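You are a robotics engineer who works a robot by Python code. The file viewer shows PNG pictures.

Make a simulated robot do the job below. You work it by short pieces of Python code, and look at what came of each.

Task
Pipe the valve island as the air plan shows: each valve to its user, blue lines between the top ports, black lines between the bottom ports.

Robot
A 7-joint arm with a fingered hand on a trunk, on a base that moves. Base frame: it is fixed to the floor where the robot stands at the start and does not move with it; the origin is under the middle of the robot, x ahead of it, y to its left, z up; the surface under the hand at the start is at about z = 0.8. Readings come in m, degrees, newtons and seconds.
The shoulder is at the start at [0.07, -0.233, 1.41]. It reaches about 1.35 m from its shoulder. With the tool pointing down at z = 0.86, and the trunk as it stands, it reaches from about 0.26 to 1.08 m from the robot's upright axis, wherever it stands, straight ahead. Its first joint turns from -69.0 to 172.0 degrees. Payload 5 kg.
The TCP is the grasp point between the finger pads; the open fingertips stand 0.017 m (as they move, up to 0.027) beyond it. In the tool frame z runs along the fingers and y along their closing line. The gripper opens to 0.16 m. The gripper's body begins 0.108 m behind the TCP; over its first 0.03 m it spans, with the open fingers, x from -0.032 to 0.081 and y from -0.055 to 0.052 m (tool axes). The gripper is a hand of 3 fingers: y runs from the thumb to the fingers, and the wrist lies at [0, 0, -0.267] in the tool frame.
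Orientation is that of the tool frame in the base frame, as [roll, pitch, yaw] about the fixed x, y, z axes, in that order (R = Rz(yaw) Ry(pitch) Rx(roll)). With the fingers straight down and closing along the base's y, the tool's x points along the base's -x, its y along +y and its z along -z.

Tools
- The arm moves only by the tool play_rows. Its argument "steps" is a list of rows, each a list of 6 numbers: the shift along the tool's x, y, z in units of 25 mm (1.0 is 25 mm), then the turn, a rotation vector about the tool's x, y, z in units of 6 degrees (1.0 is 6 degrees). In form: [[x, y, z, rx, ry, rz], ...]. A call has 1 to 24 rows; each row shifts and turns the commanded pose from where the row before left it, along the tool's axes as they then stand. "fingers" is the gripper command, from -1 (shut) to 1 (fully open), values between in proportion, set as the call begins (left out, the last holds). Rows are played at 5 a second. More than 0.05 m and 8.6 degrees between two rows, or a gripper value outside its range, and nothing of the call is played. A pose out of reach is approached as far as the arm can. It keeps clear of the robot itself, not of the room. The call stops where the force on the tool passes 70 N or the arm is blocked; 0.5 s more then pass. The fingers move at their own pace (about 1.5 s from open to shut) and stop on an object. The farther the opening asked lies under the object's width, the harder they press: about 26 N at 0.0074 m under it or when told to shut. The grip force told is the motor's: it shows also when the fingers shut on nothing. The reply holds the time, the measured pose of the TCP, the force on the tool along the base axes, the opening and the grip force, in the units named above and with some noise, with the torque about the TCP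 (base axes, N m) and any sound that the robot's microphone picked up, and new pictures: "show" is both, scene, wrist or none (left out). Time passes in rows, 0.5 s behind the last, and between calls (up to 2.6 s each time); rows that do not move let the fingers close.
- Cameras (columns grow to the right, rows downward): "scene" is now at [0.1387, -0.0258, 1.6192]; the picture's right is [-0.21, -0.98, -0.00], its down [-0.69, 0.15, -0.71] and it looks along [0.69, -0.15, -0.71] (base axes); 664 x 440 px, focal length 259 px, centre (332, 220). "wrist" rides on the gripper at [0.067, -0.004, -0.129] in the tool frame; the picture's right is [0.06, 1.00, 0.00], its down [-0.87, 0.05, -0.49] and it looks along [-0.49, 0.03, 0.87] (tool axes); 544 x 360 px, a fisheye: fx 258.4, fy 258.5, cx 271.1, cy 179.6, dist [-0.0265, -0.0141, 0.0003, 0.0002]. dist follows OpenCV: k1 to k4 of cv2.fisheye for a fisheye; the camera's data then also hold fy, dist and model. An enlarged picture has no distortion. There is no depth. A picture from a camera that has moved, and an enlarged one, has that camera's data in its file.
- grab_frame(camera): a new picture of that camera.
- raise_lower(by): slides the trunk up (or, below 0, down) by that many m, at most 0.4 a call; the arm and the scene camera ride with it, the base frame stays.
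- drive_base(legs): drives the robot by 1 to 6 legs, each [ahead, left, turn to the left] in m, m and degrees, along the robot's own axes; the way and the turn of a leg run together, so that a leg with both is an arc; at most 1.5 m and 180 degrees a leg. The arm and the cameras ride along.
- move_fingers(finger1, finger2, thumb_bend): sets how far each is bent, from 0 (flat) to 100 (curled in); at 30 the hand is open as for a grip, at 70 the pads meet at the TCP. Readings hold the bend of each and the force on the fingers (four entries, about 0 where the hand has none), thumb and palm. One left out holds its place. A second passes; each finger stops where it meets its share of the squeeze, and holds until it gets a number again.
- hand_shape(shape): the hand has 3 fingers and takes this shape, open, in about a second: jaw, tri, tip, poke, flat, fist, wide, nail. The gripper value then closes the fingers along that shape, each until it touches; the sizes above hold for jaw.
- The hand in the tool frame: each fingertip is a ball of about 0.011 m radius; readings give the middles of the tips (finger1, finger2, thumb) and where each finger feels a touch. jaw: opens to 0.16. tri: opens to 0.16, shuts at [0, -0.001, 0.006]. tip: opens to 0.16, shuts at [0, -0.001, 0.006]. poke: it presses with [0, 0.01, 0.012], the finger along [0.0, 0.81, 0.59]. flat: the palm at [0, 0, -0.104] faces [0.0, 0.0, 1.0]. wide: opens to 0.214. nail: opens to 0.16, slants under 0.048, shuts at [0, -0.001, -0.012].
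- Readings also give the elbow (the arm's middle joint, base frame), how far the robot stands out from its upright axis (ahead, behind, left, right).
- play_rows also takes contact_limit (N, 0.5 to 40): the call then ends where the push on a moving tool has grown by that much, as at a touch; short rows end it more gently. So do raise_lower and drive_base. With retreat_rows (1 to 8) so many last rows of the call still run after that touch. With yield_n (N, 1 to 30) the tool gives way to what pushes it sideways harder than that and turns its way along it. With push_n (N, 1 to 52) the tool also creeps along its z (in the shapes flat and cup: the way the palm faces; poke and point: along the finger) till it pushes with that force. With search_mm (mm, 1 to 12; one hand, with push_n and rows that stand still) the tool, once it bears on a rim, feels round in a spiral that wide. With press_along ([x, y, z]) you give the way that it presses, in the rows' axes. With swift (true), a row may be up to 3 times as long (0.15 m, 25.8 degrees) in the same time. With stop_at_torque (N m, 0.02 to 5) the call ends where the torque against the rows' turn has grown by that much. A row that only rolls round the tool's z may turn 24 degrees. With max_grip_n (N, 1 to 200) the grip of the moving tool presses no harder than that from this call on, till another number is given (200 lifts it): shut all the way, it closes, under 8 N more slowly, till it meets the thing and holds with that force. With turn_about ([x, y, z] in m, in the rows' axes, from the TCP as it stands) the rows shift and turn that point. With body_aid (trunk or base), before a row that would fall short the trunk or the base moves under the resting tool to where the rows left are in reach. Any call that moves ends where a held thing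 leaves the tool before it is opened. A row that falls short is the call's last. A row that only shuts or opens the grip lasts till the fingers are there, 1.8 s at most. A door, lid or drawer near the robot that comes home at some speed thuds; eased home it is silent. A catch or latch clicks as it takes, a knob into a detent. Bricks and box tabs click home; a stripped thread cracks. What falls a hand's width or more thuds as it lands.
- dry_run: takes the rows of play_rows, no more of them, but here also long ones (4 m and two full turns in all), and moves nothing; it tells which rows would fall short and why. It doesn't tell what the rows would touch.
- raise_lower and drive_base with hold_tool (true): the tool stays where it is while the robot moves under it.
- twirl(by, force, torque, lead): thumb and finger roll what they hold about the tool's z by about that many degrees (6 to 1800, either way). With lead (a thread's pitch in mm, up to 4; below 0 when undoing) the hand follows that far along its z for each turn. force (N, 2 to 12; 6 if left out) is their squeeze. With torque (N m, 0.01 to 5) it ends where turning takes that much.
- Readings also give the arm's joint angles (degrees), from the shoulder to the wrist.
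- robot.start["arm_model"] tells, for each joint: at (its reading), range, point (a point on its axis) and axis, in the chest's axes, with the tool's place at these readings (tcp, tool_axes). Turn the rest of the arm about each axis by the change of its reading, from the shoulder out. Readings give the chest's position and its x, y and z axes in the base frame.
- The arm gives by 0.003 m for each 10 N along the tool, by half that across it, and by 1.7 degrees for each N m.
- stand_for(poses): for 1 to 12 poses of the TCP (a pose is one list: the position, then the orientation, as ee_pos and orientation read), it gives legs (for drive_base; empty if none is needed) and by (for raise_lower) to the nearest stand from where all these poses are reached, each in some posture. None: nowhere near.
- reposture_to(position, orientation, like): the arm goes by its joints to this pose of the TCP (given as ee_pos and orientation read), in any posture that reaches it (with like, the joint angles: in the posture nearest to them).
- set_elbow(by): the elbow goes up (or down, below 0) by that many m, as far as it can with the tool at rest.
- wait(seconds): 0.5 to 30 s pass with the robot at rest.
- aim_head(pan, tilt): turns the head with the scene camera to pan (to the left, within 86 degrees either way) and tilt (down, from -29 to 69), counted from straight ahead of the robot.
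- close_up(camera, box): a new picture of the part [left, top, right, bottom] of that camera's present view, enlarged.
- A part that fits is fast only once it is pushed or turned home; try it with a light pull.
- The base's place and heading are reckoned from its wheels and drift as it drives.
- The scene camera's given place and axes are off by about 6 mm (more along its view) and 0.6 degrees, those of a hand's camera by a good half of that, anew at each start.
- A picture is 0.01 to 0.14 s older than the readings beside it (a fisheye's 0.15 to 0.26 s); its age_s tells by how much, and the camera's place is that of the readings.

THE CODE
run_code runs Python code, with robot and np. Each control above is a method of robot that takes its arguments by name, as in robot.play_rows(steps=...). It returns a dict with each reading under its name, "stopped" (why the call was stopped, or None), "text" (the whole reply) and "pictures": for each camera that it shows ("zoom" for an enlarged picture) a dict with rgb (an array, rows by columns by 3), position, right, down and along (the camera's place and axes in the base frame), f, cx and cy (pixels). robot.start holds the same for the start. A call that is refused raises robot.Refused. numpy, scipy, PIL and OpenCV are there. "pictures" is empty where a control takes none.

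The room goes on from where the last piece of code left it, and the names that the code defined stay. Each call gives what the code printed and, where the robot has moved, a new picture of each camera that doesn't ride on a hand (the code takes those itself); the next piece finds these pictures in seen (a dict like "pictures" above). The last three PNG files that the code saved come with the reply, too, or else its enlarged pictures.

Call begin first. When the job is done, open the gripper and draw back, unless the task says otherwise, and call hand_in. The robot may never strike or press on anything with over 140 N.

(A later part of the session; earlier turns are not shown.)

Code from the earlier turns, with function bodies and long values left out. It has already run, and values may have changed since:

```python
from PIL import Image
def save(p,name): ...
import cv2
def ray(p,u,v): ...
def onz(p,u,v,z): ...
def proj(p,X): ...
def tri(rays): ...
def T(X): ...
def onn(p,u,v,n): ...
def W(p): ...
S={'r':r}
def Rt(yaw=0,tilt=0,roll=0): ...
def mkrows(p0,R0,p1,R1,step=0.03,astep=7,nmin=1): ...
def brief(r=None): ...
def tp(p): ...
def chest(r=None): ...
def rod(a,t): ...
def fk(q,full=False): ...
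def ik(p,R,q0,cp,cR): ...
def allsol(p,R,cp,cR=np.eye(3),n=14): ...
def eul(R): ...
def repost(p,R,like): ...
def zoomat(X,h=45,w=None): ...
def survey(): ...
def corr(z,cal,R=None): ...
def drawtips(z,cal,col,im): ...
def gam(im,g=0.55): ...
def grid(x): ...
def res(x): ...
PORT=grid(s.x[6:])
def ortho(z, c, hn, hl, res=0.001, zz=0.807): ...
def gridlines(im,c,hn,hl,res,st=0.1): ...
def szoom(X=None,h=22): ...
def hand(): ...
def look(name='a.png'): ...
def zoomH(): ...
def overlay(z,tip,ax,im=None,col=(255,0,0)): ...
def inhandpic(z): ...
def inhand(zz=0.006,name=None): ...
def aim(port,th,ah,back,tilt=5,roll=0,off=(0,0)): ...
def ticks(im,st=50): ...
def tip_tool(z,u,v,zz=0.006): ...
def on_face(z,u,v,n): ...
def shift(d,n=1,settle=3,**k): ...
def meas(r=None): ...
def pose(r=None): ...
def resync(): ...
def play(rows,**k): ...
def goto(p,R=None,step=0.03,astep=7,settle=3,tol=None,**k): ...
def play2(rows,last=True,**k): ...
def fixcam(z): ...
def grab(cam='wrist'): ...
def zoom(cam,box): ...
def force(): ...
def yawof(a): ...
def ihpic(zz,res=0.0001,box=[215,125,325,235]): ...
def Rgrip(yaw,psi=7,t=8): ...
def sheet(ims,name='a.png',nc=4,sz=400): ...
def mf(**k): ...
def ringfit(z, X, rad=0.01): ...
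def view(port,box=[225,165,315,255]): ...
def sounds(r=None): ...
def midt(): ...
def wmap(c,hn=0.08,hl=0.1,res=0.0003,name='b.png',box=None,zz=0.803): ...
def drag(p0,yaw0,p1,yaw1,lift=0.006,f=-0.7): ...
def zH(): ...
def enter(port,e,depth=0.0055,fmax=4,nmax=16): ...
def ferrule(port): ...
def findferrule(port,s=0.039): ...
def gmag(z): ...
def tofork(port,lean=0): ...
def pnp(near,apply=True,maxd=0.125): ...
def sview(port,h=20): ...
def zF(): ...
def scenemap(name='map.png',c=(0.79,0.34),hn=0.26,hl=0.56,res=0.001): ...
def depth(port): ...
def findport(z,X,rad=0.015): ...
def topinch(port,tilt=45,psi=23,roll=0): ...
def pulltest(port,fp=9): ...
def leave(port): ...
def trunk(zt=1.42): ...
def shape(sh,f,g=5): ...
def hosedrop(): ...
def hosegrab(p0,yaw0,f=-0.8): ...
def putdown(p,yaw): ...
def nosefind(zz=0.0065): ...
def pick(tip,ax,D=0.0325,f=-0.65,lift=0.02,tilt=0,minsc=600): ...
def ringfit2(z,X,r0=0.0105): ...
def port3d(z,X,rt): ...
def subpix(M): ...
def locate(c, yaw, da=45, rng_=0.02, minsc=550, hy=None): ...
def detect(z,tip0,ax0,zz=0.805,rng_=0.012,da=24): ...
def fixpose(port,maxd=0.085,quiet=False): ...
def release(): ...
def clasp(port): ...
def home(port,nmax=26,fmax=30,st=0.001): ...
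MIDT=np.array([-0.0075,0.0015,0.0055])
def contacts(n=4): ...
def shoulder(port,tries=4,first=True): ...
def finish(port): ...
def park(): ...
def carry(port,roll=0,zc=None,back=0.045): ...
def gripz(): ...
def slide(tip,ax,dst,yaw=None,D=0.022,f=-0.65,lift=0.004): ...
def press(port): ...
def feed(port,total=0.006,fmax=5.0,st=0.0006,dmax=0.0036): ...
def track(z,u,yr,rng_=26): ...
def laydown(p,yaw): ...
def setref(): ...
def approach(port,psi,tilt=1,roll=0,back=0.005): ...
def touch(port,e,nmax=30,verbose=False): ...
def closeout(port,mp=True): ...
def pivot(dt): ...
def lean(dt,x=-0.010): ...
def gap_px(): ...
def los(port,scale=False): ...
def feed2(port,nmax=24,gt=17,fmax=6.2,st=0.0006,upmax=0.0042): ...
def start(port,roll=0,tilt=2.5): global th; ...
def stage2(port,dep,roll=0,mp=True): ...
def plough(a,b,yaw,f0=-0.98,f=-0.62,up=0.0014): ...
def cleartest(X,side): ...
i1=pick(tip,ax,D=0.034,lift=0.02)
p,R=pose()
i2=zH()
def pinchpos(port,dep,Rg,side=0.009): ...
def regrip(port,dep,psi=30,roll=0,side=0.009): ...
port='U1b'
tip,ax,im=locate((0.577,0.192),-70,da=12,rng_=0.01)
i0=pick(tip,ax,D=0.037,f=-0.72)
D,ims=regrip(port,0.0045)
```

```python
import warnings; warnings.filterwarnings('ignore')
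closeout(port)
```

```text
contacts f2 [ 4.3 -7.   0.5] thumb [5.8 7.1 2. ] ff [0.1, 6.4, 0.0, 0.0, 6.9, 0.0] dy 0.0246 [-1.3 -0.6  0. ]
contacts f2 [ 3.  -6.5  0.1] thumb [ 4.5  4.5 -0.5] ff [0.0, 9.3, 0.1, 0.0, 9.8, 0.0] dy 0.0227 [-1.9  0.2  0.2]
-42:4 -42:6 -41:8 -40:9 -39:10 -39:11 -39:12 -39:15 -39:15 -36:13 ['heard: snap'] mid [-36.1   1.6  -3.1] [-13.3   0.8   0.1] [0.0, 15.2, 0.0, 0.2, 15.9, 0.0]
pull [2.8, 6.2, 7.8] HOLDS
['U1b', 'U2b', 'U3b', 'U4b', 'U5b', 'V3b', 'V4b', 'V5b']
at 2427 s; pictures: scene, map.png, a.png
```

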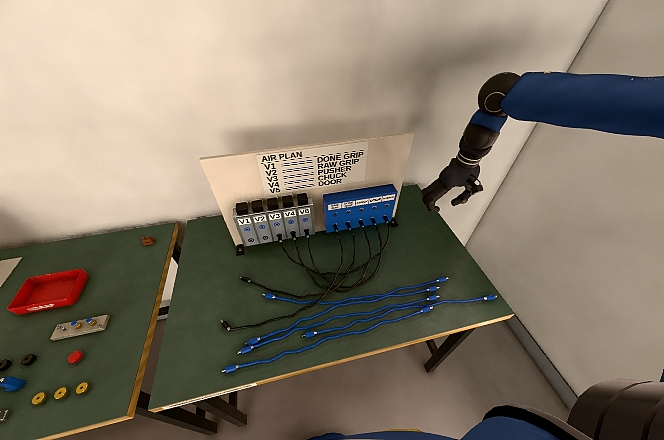

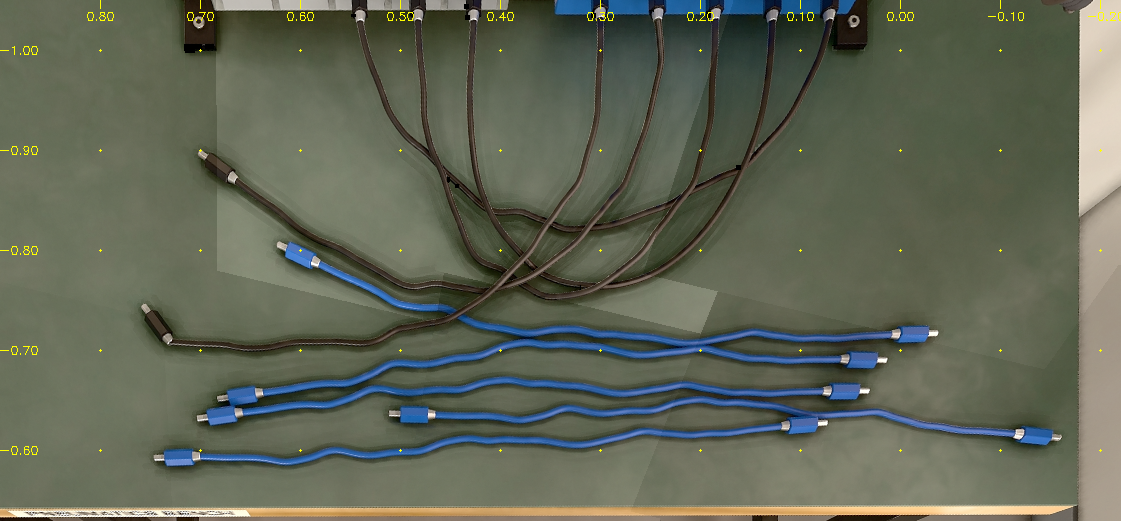

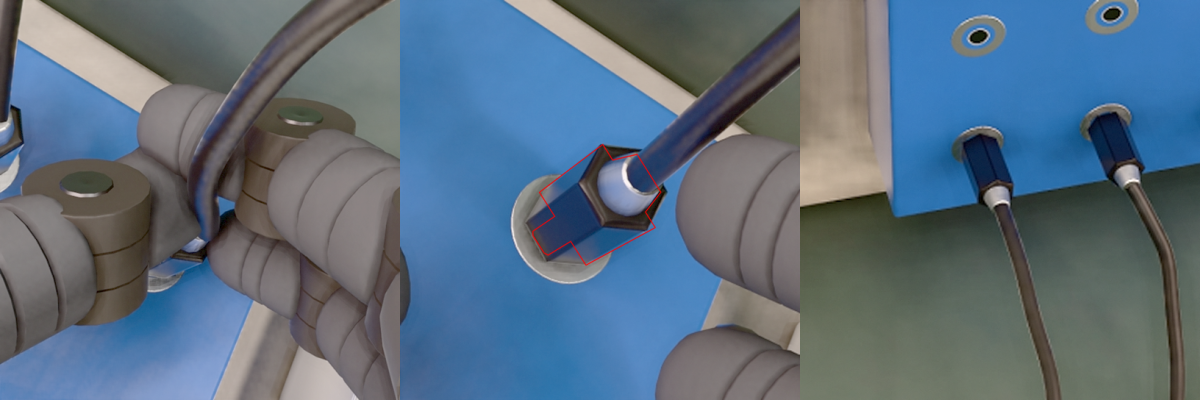

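```python
port='V2b'
goto([0.80,0.5,1.02],Rt(25),settle=0)
tip,ax,im=locate((0.73,0.733),35,da=15,rng_=0.012); i0=pick(tip,ax,D=0.037); carry(port,roll=-9,zc=0.95); dep,ims=start(port,roll=-9); sheet([i0]+ims+[sview(port)],nc=3)
```

```text
located [0.7476 0.7413 0.805 ] 37.0 992
STOPPED stopped in row 6: the force on the tool changed by as much as was asked; the commanded pos
down [0.7199 0.721  0.7988] score 1053
tips [[0.0151, 0.0072, -0.0105], [-0.015, 0.0147, -0.0108], [0.0002, -0.0187, -0.013]] ff [0.1, 2.0, 0.1, 0.0, 4.3, 0.0] gap 0.0049 5.1 {'touch': [None, [-0.0146, 0.006, -0.0085], [0.0, -0.0087, -0.0079]]}
tips [[0.0154, 0.0085, -0.0113], [-0.015, 0.0147, -0.0108], [0.0002, -0.0187, -0.013]] ff [0.0, 1.7, 0.0, 0.1, 4.5, 0.0] gap 0.0049 4.8 {'touch': [None, [-0.0143, 0.0055, -0.0074], [0.0006, -0.009, -0.0087]]}
nose [ 0.0318 -0.0038  0.0073] yaw -0.5 score 376
nose length seen 8.3
ref 1.6 -53.2 54 86 90
aligned [5.5 2.2 3.8] (0.0, -23.8, 9) [ 0.1  0.2 -0.2] (np.float64(0.005528941342112681), 105)
4.8,-0.2,0.1 | 4.1,-0.6,-0.9 | 3.4,0.7,-0.5 | 2.7,0.3,0.3 | 2.3,1.0,-0.1
touch [ 2.3  1.  -0.1] (0.0, -24.6, 11) [-1.3  0.6  0.2] 0.4 1.5 84
Traceback (most recent call last):
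  File "code176", line 3, in <module>
    tip,ax,im=locate((0.73,0.733),35,da=15,rng_=0.012); i0=pick(tip,ax,D=0.037); carry(port,roll=-9,zc=0.95); dep,ims=start(port,roll=-9); sheet([i0]+ims+[sview(port)],nc=3)
                                                                                                                      ~~~~~^^^^^^^^^^^^^^
  File "code156", line 33, in start
    if abs(sl[1])>13 or np.hypot(e[1],e[2])>0.0015: sheet([o[:400],im]+ims[-2:]); raise RuntimeError('off at touch')
                                                                                  ^^^^^^^^^^^^^^^^^^^^^^^^^^^^^^^^^^
RuntimeError: off at touch
at 2468 s; pictures: scene, a.png
```

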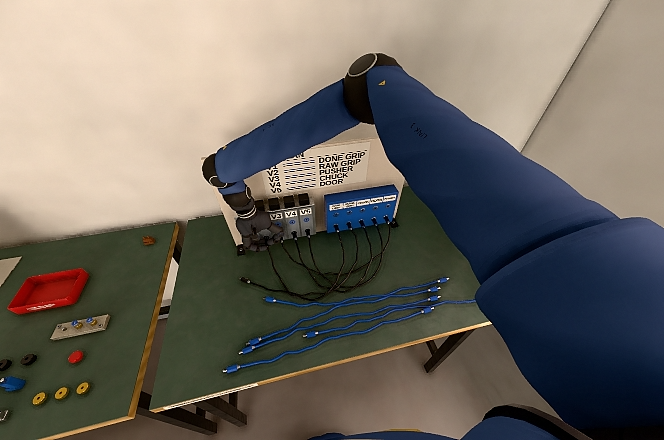

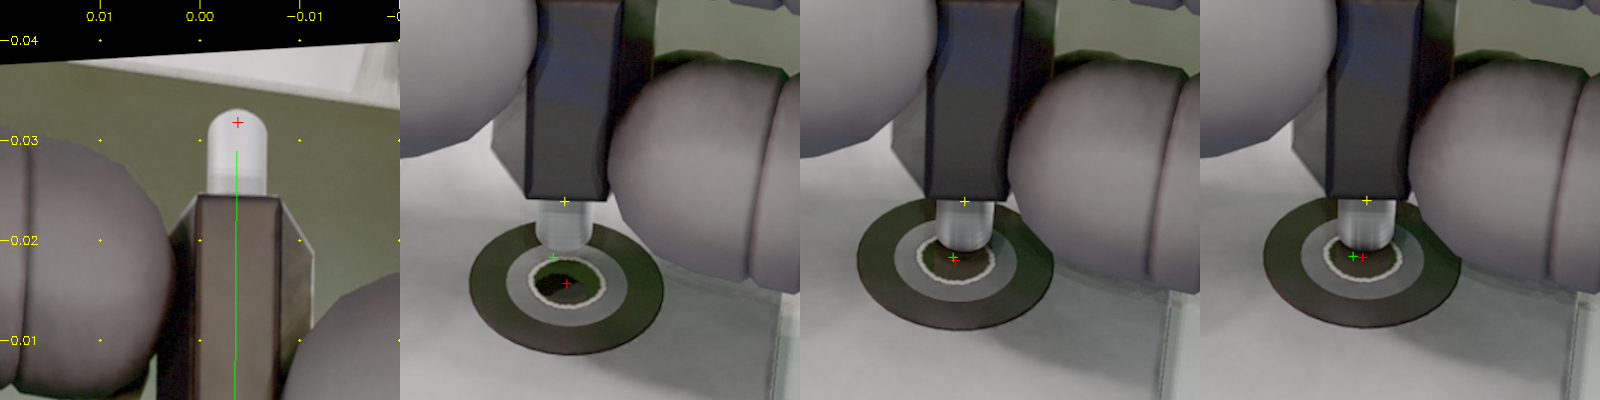

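```python
shift([-0.004,0,0],n=2,settle=1); shift([-0.03,0,0.006],n=5); hand()
gz=gripz(); th,psi,o=nosefind(gz); pit=(S['noselen']-8.1)/15.6; print(np.degrees(pit)); th,psi,o=nosefind(gz+0.026*pit); sheet([o[:400],zH(),sview(port,25)])
```

```text
tips [[0.0154, 0.0085, -0.0113], [-0.0146, 0.0132, -0.011], [0.0001, -0.0158, -0.0138]] ff [0.1, 1.8, 0.0, 0.0, 4.6, 0.0] gap 0.0031 4.8 {'touch': [None, [-0.0185, 0.0062, -0.0037], [-0.0001, -0.0085, -0.0081]]}
nose [ 0.0314 -0.003   0.001 ] yaw -1.5 score 366
nose length seen 6.5
-5.876490206470124
nose [ 0.0336 -0.003  -0.0017] yaw -1.5 score 373
nose length seen 6.6
at 2472 s; pictures: scene, a.png
```

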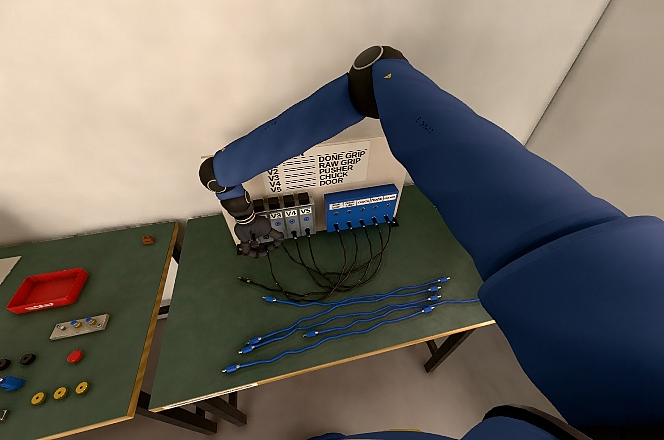

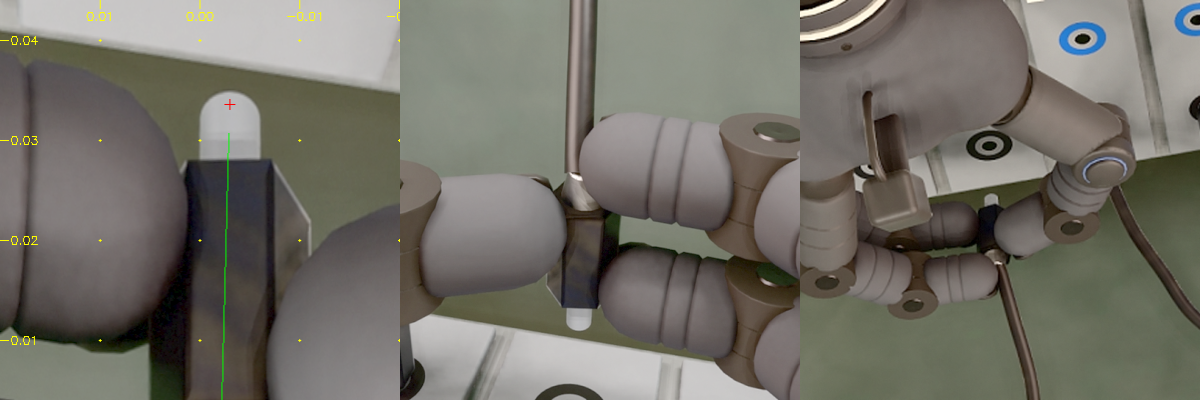

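```python
th,psi,o=nosefind(0.0005)
e,im=approach(port,psi-1,tilt=7,roll=-9); e,ims=touch(port,e); sl=los(port)[1]
if abs(sl[1])<8 and np.hypot(e[1],e[2])<0.0013:
    dep,i2=feed2(port); ims=[ims[-1],i2[-1]]
sheet([im]+ims[-2:]+[zH(),sview(port)],nc=3)
```

```text
nose [ 0.0318 -0.003   0.0005] yaw -1.5 score 369
nose length seen 6.5
ref 0.9 -38.4 53 80 89
aligned [6.6 0.1 1.2] (0.0, 0.3, 3) [-0.1  0.1  0.1] (np.float64(0.006584592968227998), 81)
1.6,1.0,0.8 | 1.2,1.1,0.7 | 0.8,-0.2,0.3 | 0.4,-0.3,0.3 | -0.0,-0.6,-1.0
touch [-0.  -0.6 -1. ] (0.0, 4.5, -3) [-1.3 -0.2  0.7] 0.5 0.1 74
feed g0 31 26:2.2/-0.1N(2) 23:2.7/0.5N(2) 16:3.7/-0.1N(0) [-3.7 -0.7 -0.1] [0.0, 1.9, 0.0, 0.0, 5.8, 0.0] dep 5.0
at 2493 s; pictures: scene, a.png
```

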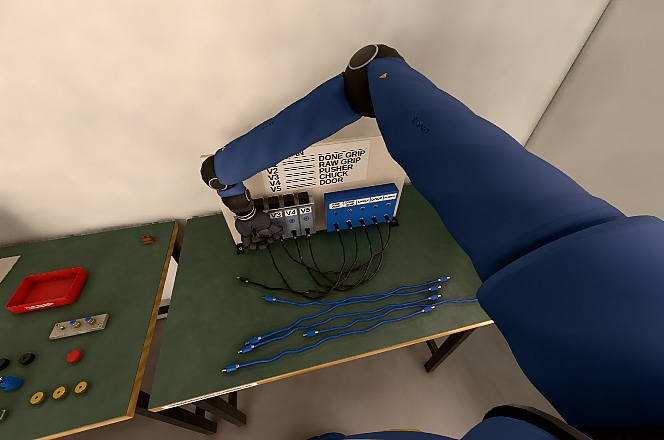

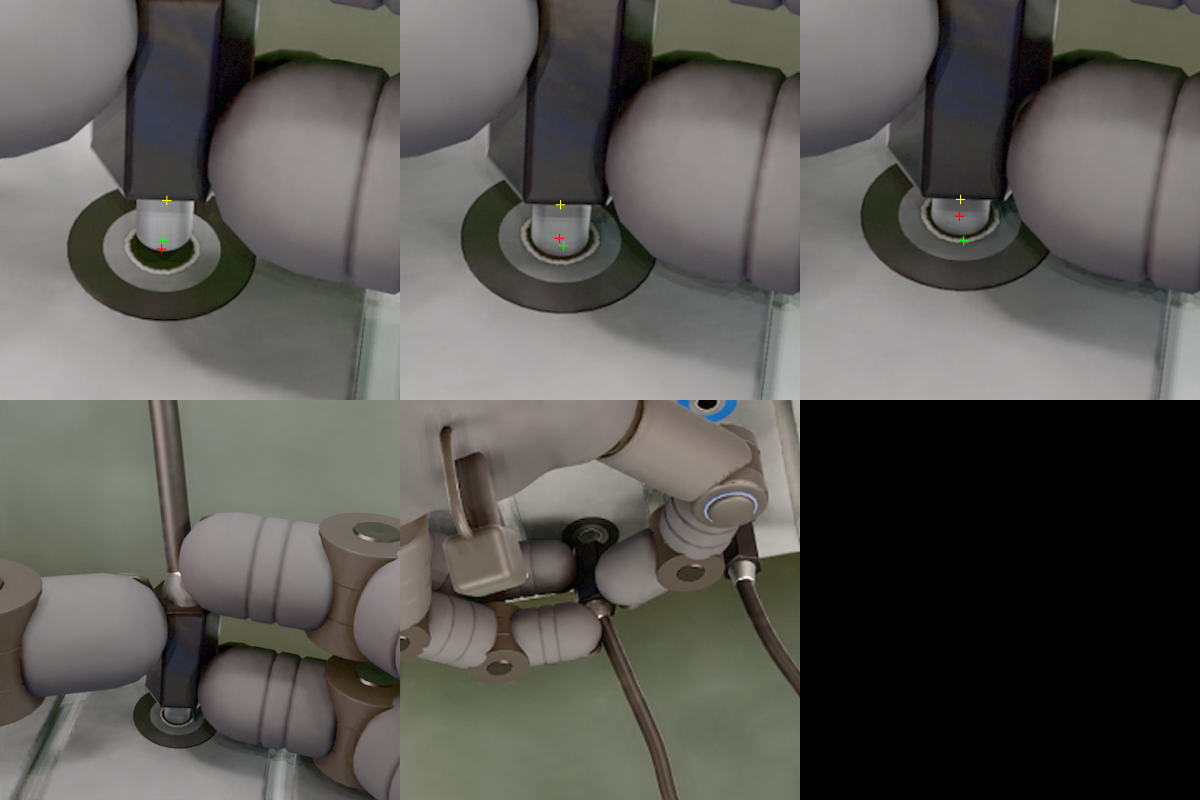

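```python
def feed2(port,nmax=24,dt=0.005,fmax=6.2,st=0.0006,upmax=0.0042):
    f0=S['f0']; f=force()-f0; e,sl0,im=los(port); ims=[im]; up=0; d=0
    tl=np.degrees(np.arcsin(np.clip(-pose()[1][2,0],-1,1))); G0=52-(tl-2.5)*2.9; k=7.2-(tl-2.5)*0.11
    dp=lambda:(G0-S['g'])/k*0.001
    d0=dp(); log=['tilt %.1f d0 %.1f'%(tl,d0*1000)]
    for i in range(nmax):
        lat=np.clip(f[1:]*0.0003,-0.0005,0.0005)*(np.abs(f[1:])>0.6)
        if f[0]>-fmax:
            if dp()<0.0011 and f[0]<-2.5 and up<0.0018 and f[2]>-0.8: mv=[0,lat[0],0.0006]; up+=0.0006
            else: mv=[st,lat[0],lat[1]*(1 if up==0 or lat[1]>0 or f[2]<-1.6 else 0)]; d+=st
        elif f[2]>-1.4 and up<upmax and dp()<0.0043: mv=[0,lat[0],0.0006]; up+=0.0006
        else: break
        shift(mv,settle=4); f=force()-f0; e,sl,im=los(port); ims.append(im)
        log.append('%s%.1f:%.1f/%.1fN(%d)'%('^' if mv[0]==0 else '',dp()*1000,-f[0],f[2],sl[1]))
        if dp()>dt-0.0001 or sl[1]-sl0[1]<-32 or S['r']['finger forces'][5]>0.7: break
        if dp()>0.0043 and sl[1]-sl0[1]<-16: break
        if dp()<d0+0.0008 and dp()<0.0014 and f[0]<-4: break
    print('feed',' '.join(log),f.round(1),S['r']['finger forces']); return dp(),ims
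dep,i2=feed2(port); sheet([i2[-1],zH(),sview(port)])
```

```text
feed tilt 6.6 d0 3.6 3.6:3.6/-0.2N(0) 3.5:3.7/0.4N(0) 3.5:4.3/0.5N(0) 4.9:3.0/0.6N(0) 5.0:3.6/0.9N(0) [-3.6 -0.4  0.9] [0.1, 2.1, 0.0, 0.0, 5.5, 0.0]
at 2498 s; pictures: scene, a.png
```

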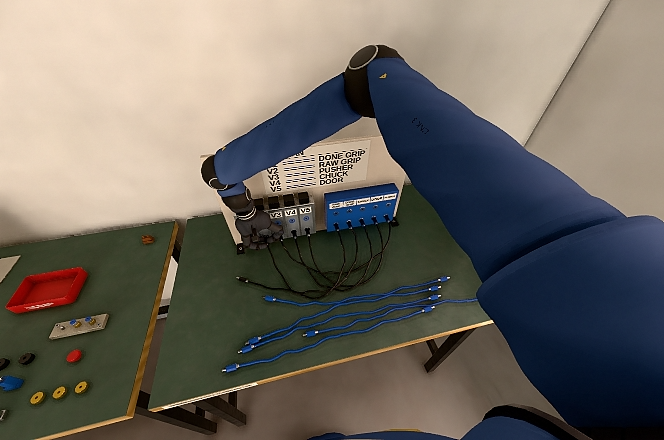

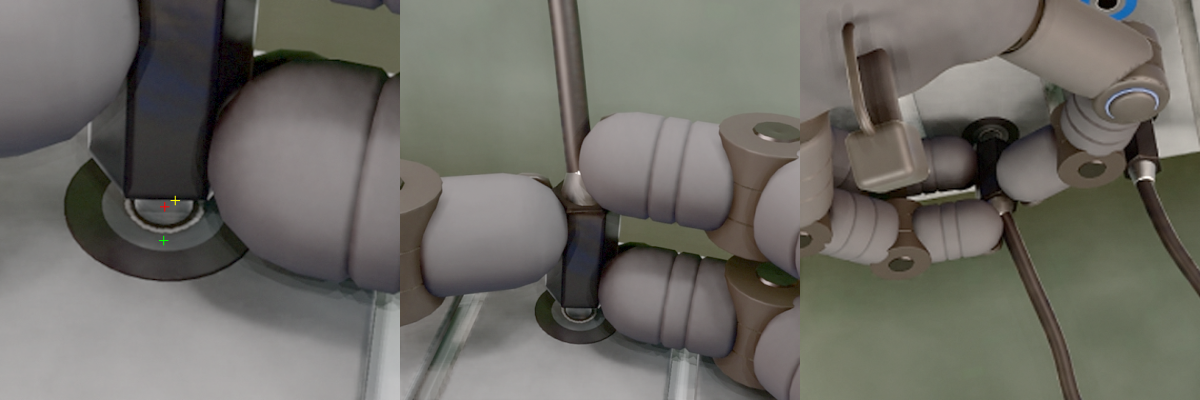

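```python
i0=release(); Rg=topinch(port,psi=30); ims=pinchpos(port,dep,Rg); sheet([i0]+ims+[sview(port)])
```

```text
fix [-0.1 -1.3 -0.5] [('V1t', 120), ('V2b', 89), ('V2t', 120), ('V3b', 87)] [0.2 0.1 0.1 0.1]
fix [ 0.9 -0.2  0.8] [('V1b', 62), ('V1t', 120), ('V2b', 87), ('V2t', 112), ('V3b', 86)] [0.2 0.1 0.1 0.1 0.1]
fix [ 0.4 -0.1  0.2] [('V1b', 105), ('V1t', 118), ('V2b', 59), ('V2t', 120)] [0.1 0.1 0.1 0.1]
[-0.   0.4 -0.2]
at 2520 s; pictures: scene, a.png
```

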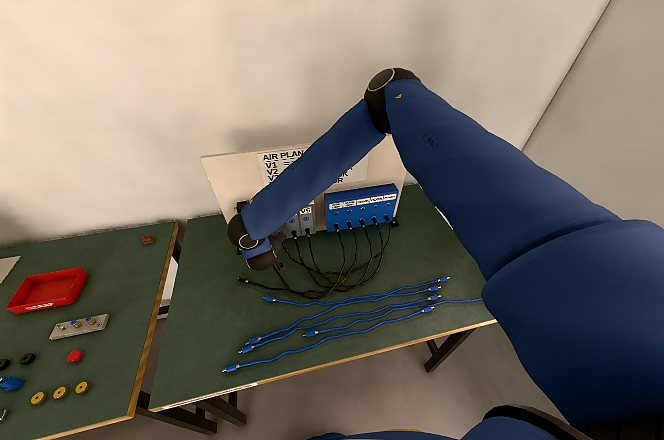

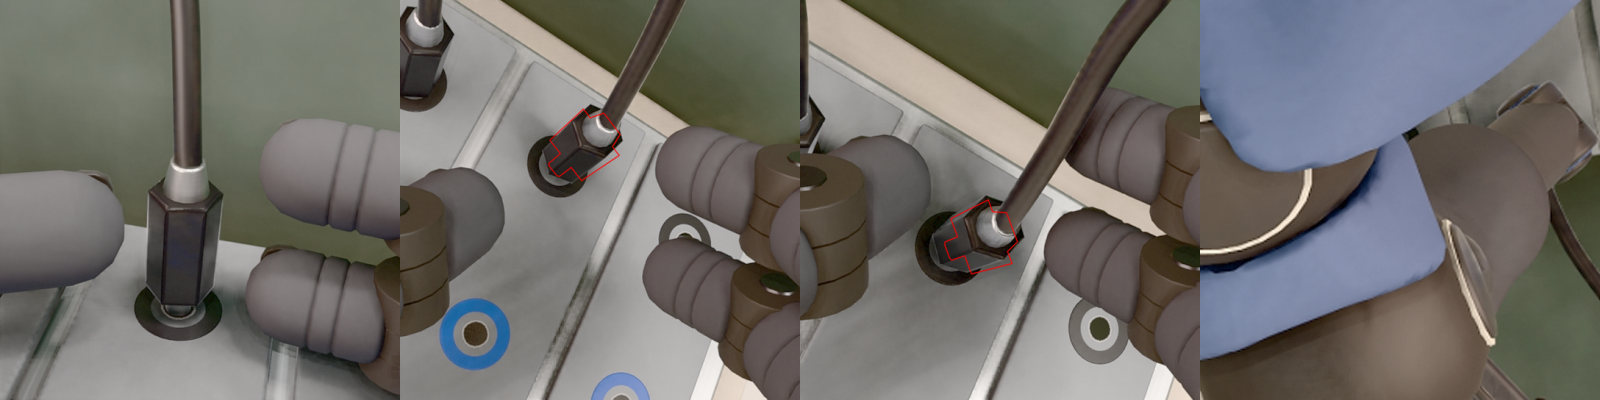

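```python
D=shoulder(port); hand(); sheet([zH()])
```

```text
contacts f2 [ 3.3 -8.2  0.6] thumb [ 3.4  9.9 -0. ] ff [0.0, 1.5, 0.0, 0.0, 2.2, 0.0] dy 0.0304 [-0.1 -0.5 -0.4]
  mid [-39.1  -0.6   0.7]
tips [[0.0156, 0.0063, 0.0051], [-0.0148, 0.0164, 0.006], [0.0007, -0.014, 0.0036]] ff [0.0, 1.5, 0.0, 0.0, 2.2, 0.0] gap 0.0045 4.0 {'touch': [None, [-0.0129, 0.0073, 0.0076], [-0.007, -0.0071, 0.0055]]}
at 2525 s; pictures: scene, a.png
```

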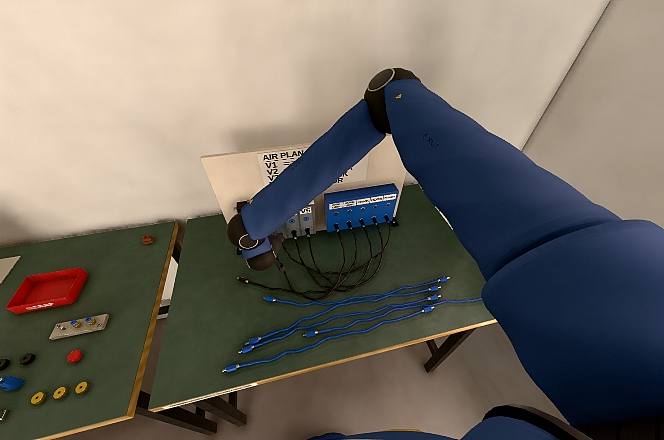

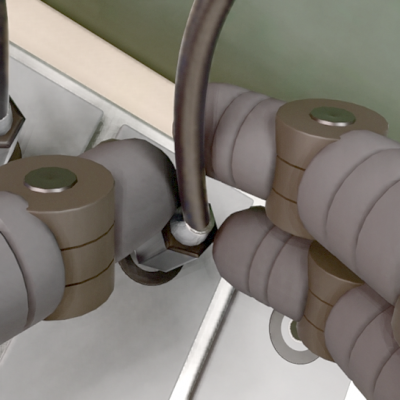

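```python
closeout(port)
```

```text
contacts f2 [ 3.4 -7.6  0.1] thumb [2.9 7.9 1.1] ff [0.0, 5.6, 0.0, 0.0, 5.0, 0.0] dy 0.0278 [ 0.3  0.6 -0.8]
contacts f2 [ 3.6 -6.5 -0.8] thumb [5.8 7.8 0.7] ff [0.0, 9.3, 0.0, 0.0, 7.9, 0.1] dy 0.0245 [-1.7 -0.1  0.1]
-40:3 -40:4 -40:4 -39:5 -37:7 -38:9 -38:9 -37:10 -37:12 -34:9 ['heard: snap'] mid [-33.6   1.9   0.4] [-9.3  0.6 -0.1] [0.1, 14.8, 0.1, 0.0, 13.7, 0.0]
pull [2.2, 5.8, 7.9] HOLDS
['U1b', 'U2b', 'U3b', 'U4b', 'U5b', 'V2b', 'V3b', 'V4b', 'V5b']
at 2569 s; pictures: scene, map.png, a.png
```

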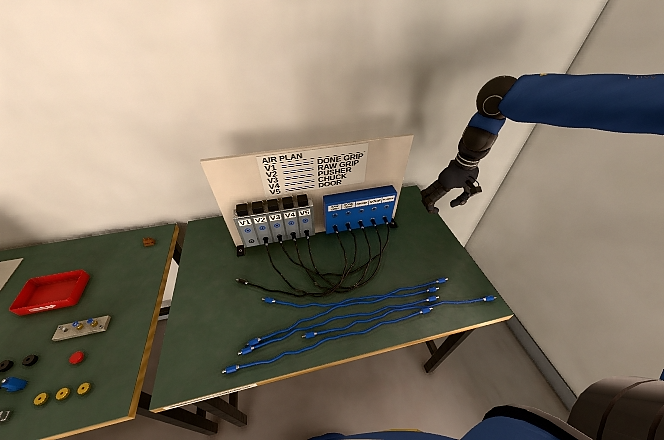

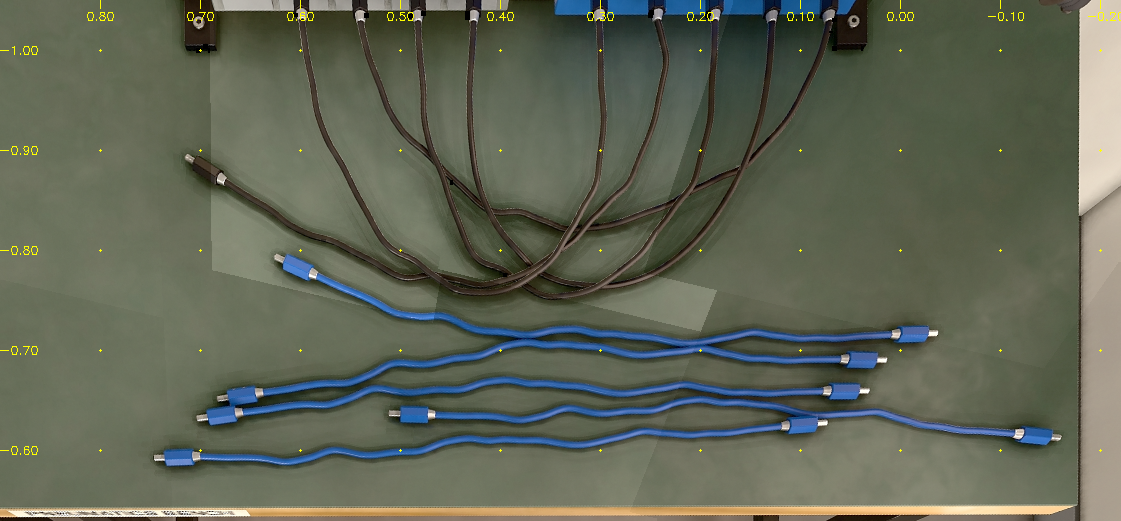

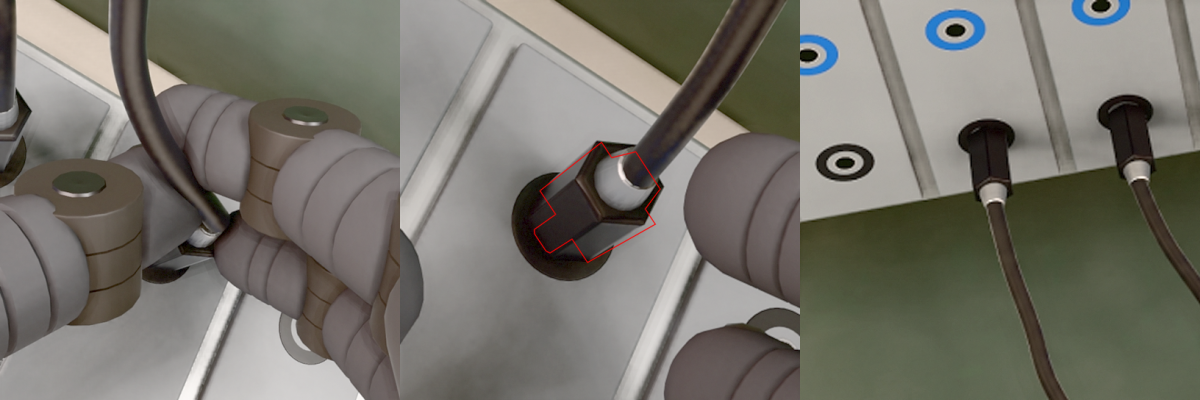

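```python
def start(port,roll=0,tilt=2.5):
    global th
    for it in range(3):
        gz=gripz(); th,psi,o=nosefind(gz); nl=S['noselen']
        if nl>10 or nl<5.6 or abs(psi)>12: sheet([o[:400],zH()]); raise RuntimeError('bad grip')
        tl=float(np.clip(tilt-(nl-7.8)*3.4,tilt,9))
        e,im=approach(port,psi-1,tilt=tl,roll=roll)
        if abs(S['sl0'][1])<5: break
        print('plug moved on the way; again'); shift([-0.003,0,0],settle=0); shift([-0.025,0,0.004],n=4)
    e,ims=touch(port,e); sl=los(port)[1]
    if abs(sl[1])>13 or np.hypot(e[1],e[2])>0.0015: sheet([o[:400],im]+ims[-2:]); raise RuntimeError('off at touch')
    if sl[1]<-5: shift([-0.0003,0,0.0008],settle=4)
    dep,i2=feed2(port)
    return dep,[o[:400],ims[-1],i2[-1],zH()]
port='V1b'
goto([0.84,0.5,1.02],Rt(30),settle=0)
tip,ax,im=locate((0.885,0.683),57,da=15,rng_=0.012); i0=pick(tip,ax,D=0.037); carry(port,roll=-9); dep,ims=start(port,roll=-9); sheet([i0]+ims+[sview(port)],nc=3)
```

```text
located [0.8935 0.697  0.805 ] 57.0 1150
STOPPED stopped in row 6: the force on the tool changed by as much as was asked; the commanded pos
down [0.8724 0.6715 0.7972] score 1080
tips [[0.0147, 0.007, -0.0102], [-0.0153, 0.0141, -0.0123], [-0.0001, -0.0172, -0.0134]] ff [0.1, 1.9, 0.1, 0.0, 4.5, 0.0] gap 0.0045 5.0 {'touch': [None, [-0.0196, 0.0068, -0.0034], [0.0014, -0.0081, -0.0095]]}
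tips [[0.0147, 0.007, -0.0102], [-0.0153, 0.0141, -0.0123], [-0.0001, -0.0172, -0.0134]] ff [0.0, 1.9, 0.1, 0.1, 4.7, 0.1] gap 0.0043 4.7 {'touch': [None, [-0.0174, 0.0064, -0.0045], [0.0005, -0.0087, -0.0061]]}
nose [ 0.0348 -0.0007  0.0021] yaw 3.5 score 381
nose length seen 8.3
ref -3.0 -50.3 52 99 90
aligned [5.7 0.4 1.8] (0.0, -0.2, 2) [ 0.3 -0.3  0.2] (np.float64(0.00571575721483375), 93)
0.1,0.3,0.1 | -0.3,-0.5,-0.1 | -0.7,-0.4,-0.1 | -1.1,-0.3,-0.2 | -1.5,0.1,0.6
touch [-1.5  0.1  0.6] (0.0, 3.3, 2) [-1.2  0.1  0.8] 0.6 -1.0 83
feed tilt 3.0 d0 -0.4 0.6:1.0/0.8N(3) -0.0:0.5/1.3N(5) 0.5:1.3/0.3N(3) 1.1:2.7/0.3N(3) ^1.9:3.5/0.1N(0) 2.4:3.8/-0.2N(-2) 2.5:4.7/-0.2N(-3) 2.6:5.0/-0.2N(-3) 4.2:4.1/-0.5N(-4) 4.2:4.1/-0.0N(-4) 4.2:4.4/0.7N(-4) 4.2:5.4/0.6N(-4) 4.1:7.4/1.0N(-5) ^4.1:7.6/0.5N(-5) ^4.9:7.2/-0.7N(-10) [-7.2 -0.1 -0.7] [0.1, 2.9, 0.0, 0.1, 5.9, 0.0]
at 2636 s; pictures: scene, a.png
```

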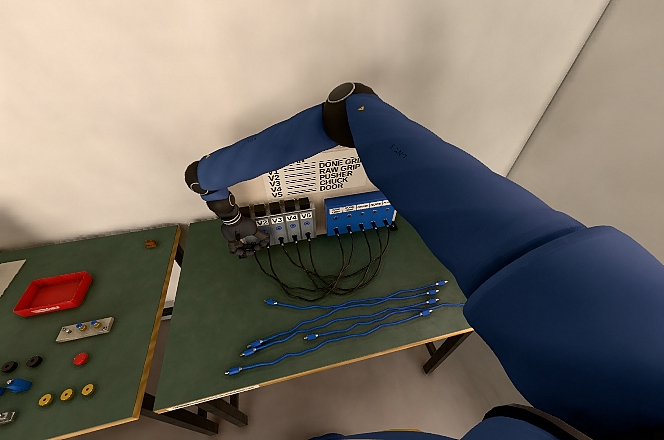

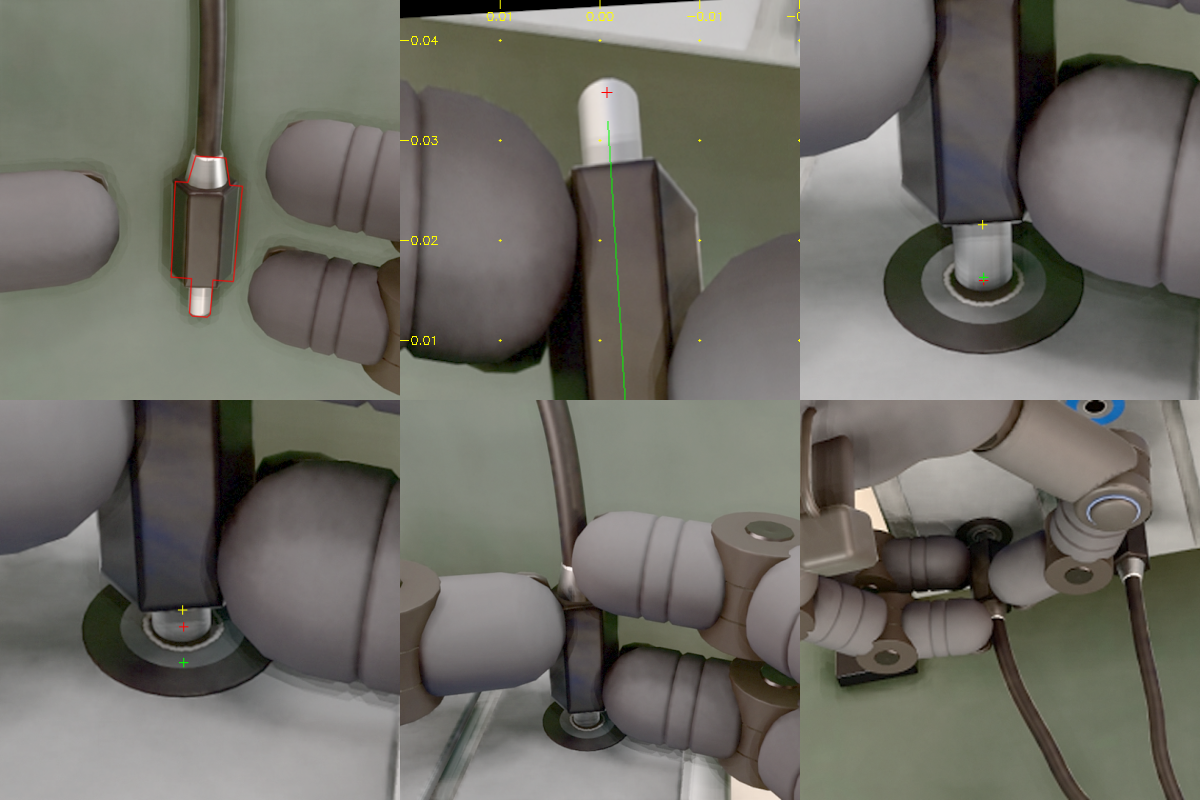

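```python
D,ims=regrip(port,dep); sheet(ims[:4])
```

```text
fix [-0.9 -1.5  0.6] [('V1b', 88), ('V1t', 120), ('V2b', 86)] [0.2 0.2 0.1]
fix [ 1.1  1.3 -1.8] [('V1b', 88), ('V1t', 109), ('V2b', 83)] [0.2 0.2 0.1]
fix [ 0.  -0.8  0.6] [('V1b', 68), ('V1t', 119)] [0.2 0.1]
[-0.2 -0.2  0.4]
contacts f2 [ 2.6 -8.2 -2.5] thumb [ 3.4  9.3 -1.4] ff [0.0, 1.6, 0.1, 0.0, 3.0, 0.0] dy 0.0306 [ 0.1 -0.3  0.4]
  mid [-37.4  -1.8   1.6]
at 2663 s; pictures: scene, a.png
```

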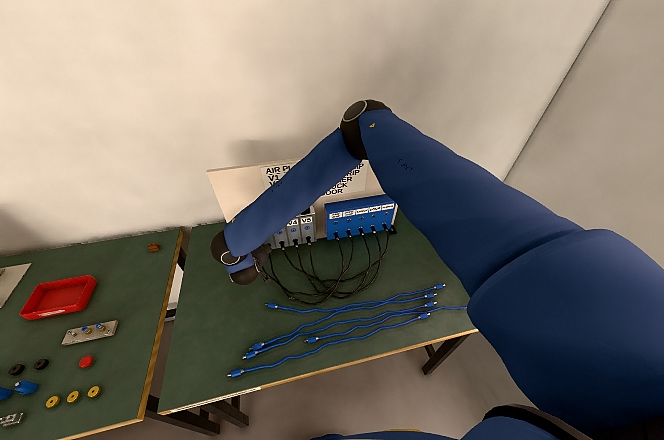

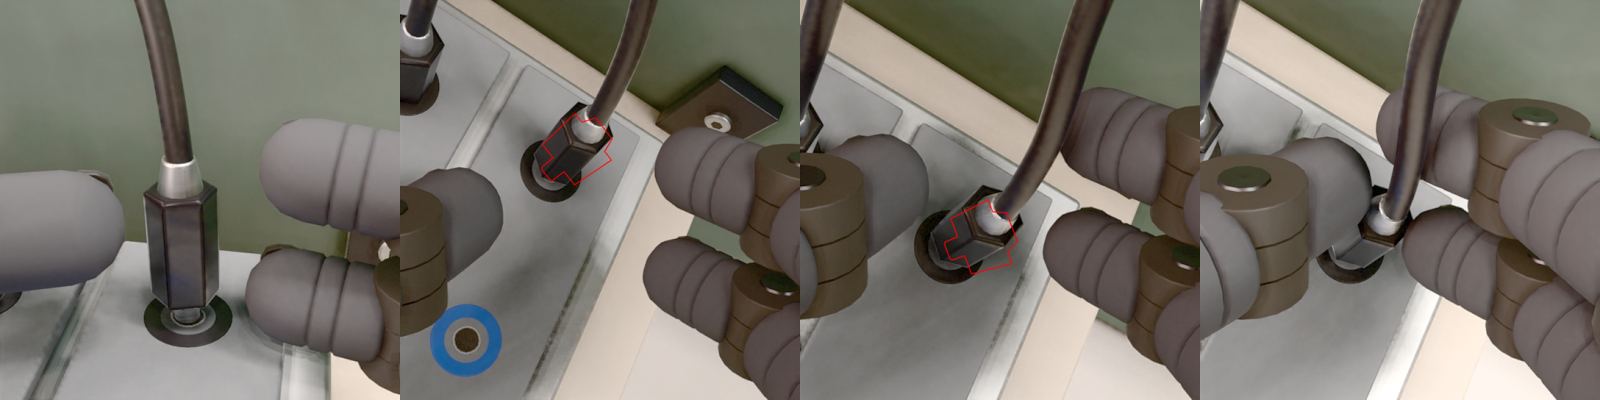

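```python
def shoulder(port,tries=5,first=True,st=0,dz=0):
    for i in range(tries):
        if not(first and i==0):
            play([[0]*6]*4,fingers=-0.76,max_grip_n=20); shift([-st,0,dz])
        else: play([[0]*6]*3,fingers=-0.78,max_grip_n=20)
        play([[0]*6]*7,fingers=-1,max_grip_n=5); D=contacts(); m=(meas()[0]+meas()[1]@midt()-PORT[port])*1000; print('  mid',m.round(1))
        if D is None: return None
        dn=D[:,0].mean(); zc=D[:,2].mean(); dz=float(np.clip(zc*0.001,-0.002,0.002))
        if dn>2.5 and (-1.3<zc<2.6 or i>=3): return D
        st=0.0028 if dn<1 else 0.0015 if dn<2.5 else 0.0003
    return None
D=shoulder(port,first=False,st=0.0005,dz=-0.002)
if D is not None: closeout(port)
```

```text
contacts f2 [ 3.1 -9.  -0.9] thumb [3.5 9.4 0.2] ff [0.0, 1.4, 0.0, 0.0, 2.9, 0.0] dy 0.0306 [0.6 0.2 0.4]
  mid [-37.3  -0.5  -1.2]
contacts f2 [ 3.1 -8.6 -0.8] thumb [6.  8.  1.3] ff [0.0, 2.4, 0.1, 0.1, 4.4, 0.0] dy 0.0278 [-2.3 -1.6  0. ]
contacts f2 [ 2.8 -8.3 -1.1] thumb [6.  7.7 0.7] ff [0.0, 2.2, 0.0, 0.1, 4.3, 0.1] dy 0.0278 [-2.5 -0.9  0.1]
-39:3 -39:5 -40:6 -40:8 -40:8 -40:11 -40:11 -39:14 -38:16 -38:18 -36:21 -37:20 -37:20 -36:21 -33:19 -31:19 ['heard: snap'] mid [-30.8  -0.    1.8] [-18.9   0.2   1.2] [0.0, 16.0, 0.0, 0.0, 20.3, 0.0]
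pose differs [ 0.0069 -0.0003  0.0005] [ 0.093  -0.0589 -0.031 ]
pull [3.5, 5.1, 6.8, 8.9] HOLDS
['U1b', 'U2b', 'U3b', 'U4b', 'U5b', 'V1b', 'V2b', 'V3b', 'V4b', 'V5b']
at 2719 s; pictures: scene, map.png, a.png
```

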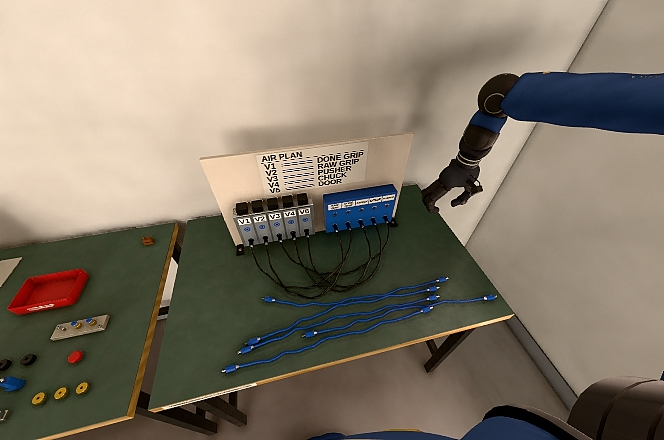

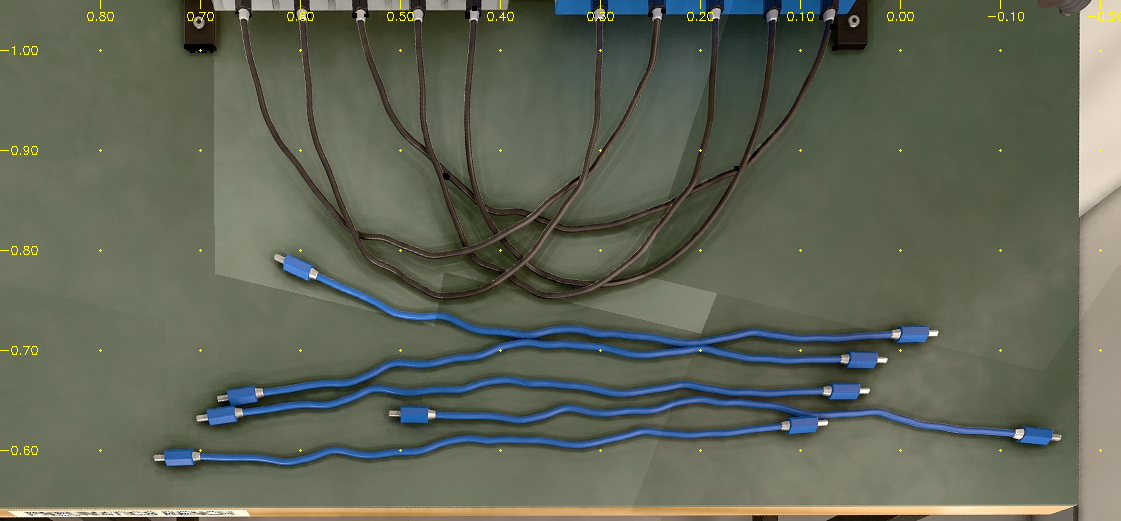

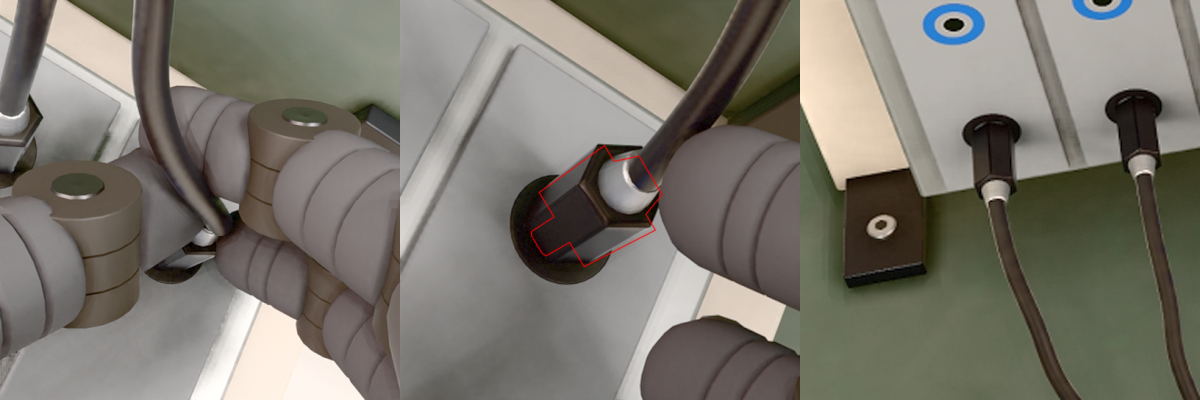

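```python
z1=zoom('scene',[250,138,380,200]); z2=zoom('scene',[225,180,405,260])
Image.fromarray(np.vstack([cv2.resize(z1['rgb'],(900,430)),cv2.resize(gam(z2['rgb'],0.8),(900,400))])).save('b.png')
tip,ax,im=locate((0.72,-0.021),-90,da=12,rng_=0.012); sheet([im])
```

```text
located [ 0.7223 -0.0422  0.805 ] -88.0 1035
at 2722 s; pictures: scene, b.png, a.png
```

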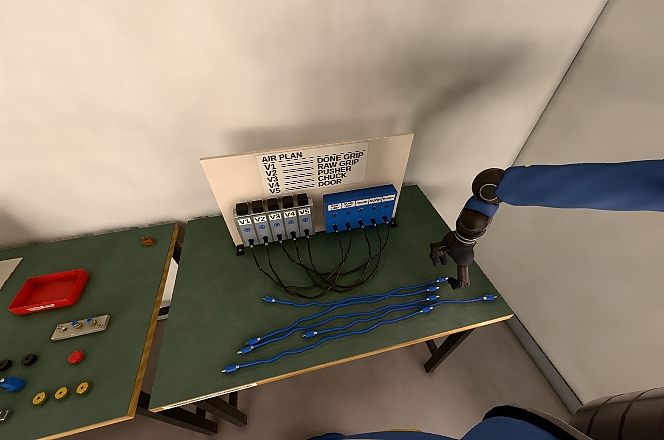

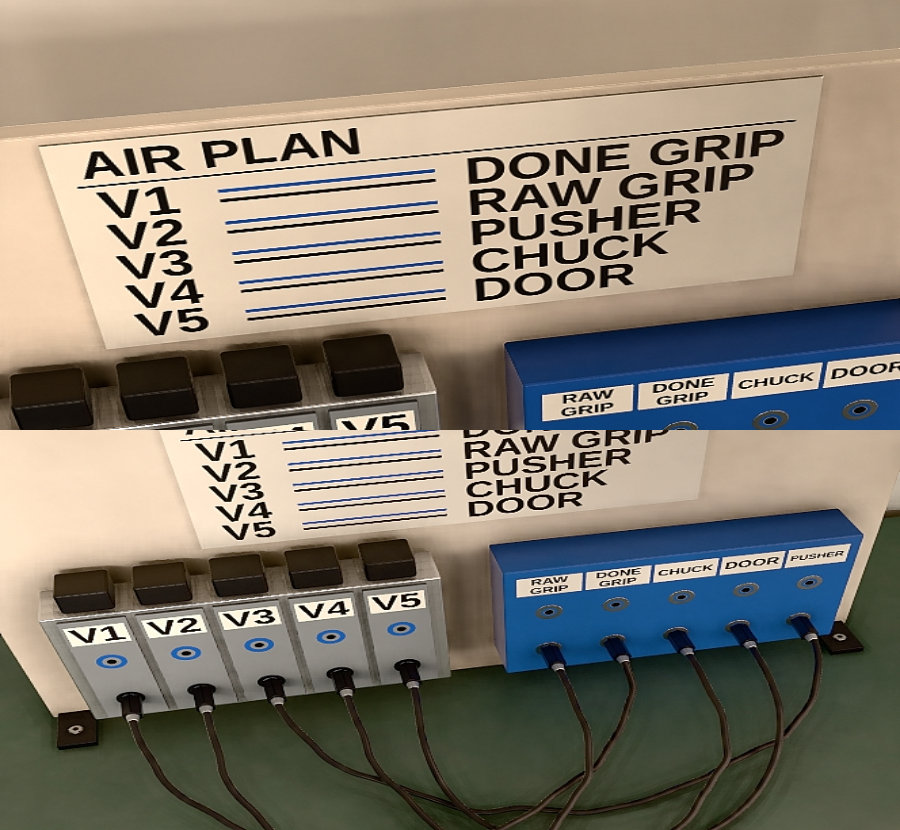

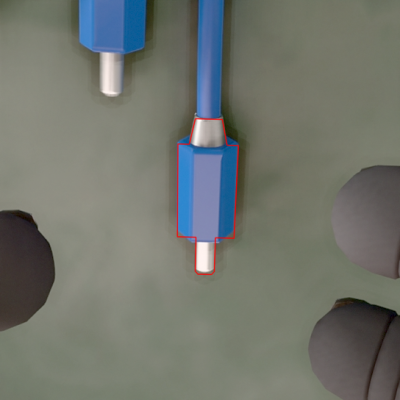

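```python
def carry(port,roll=0,zc=None,back=0.045):
    P=PORT[port]; zc=zc or P[2]+0.04; p,R=pose(); y0=yawof(-R[:,0])
    p_,R_=aim(port,np.array([-0.033,-0.003,-0.006]),np.array([-1,0,0.]),back,tilt=2.5,roll=roll)
    goto([p[0]+0.25*(min(p_[0],0.88)-p[0]),p[1]+0.15*(p_[1]-p[1]),zc],Rt(y0*0.85),step=0.012,astep=3,settle=0)
    goto([min(0.895,p_[0]-0.03),p[1]+0.75*(p_[1]-p[1]),zc],Rt(y0*0.25),step=0.012,astep=3,settle=0)
    goto([p_[0]-0.01,p_[1],zc],R_,step=0.012,astep=3,settle=0)
    goto(p_+np.array([0,0,0.008]),R_,step=0.008,astep=3); hand()
    if S['r']['finger_gap']<0.0008 or not S['r'].get('touch'): raise RuntimeError('lost it')
port='U4t'
i0=pick(tip,ax,D=0.037,f=-0.68); carry(port,roll=0,back=0.075); th,psi,o=nosefind(gripz()); sheet([i0,o[:400],zH()])
```

```text
STOPPED stopped in row 6: the force on the tool changed by as much as was asked; the commanded pos
down [ 0.7225 -0.0039  0.7999] score 989
tips [[0.0148, 0.007, -0.011], [-0.0147, 0.0159, -0.0124], [0.0002, -0.0165, -0.0133]] ff [0.0, 1.0, 0.1, 0.1, 3.3, 0.0] gap 0.0045 3.1 {'touch': [None, [-0.0186, 0.0086, -0.0042], [0.0021, -0.008, -0.0079]]}
tips [[0.0148, 0.007, -0.011], [-0.015, 0.0137, -0.0115], [0.0002, -0.0165, -0.0133]] ff [0.0, 1.3, 0.0, 0.1, 3.6, 0.1] gap 0.0037 3.6 {'touch': [None, [-0.0179, 0.0067, -0.0056], [0.0018, -0.0084, -0.0067]]}
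nose [0.0323 0.0006 0.004 ] yaw 6.5 score 342
nose length seen 7.6
at 2745 s; pictures: scene, a.png
```

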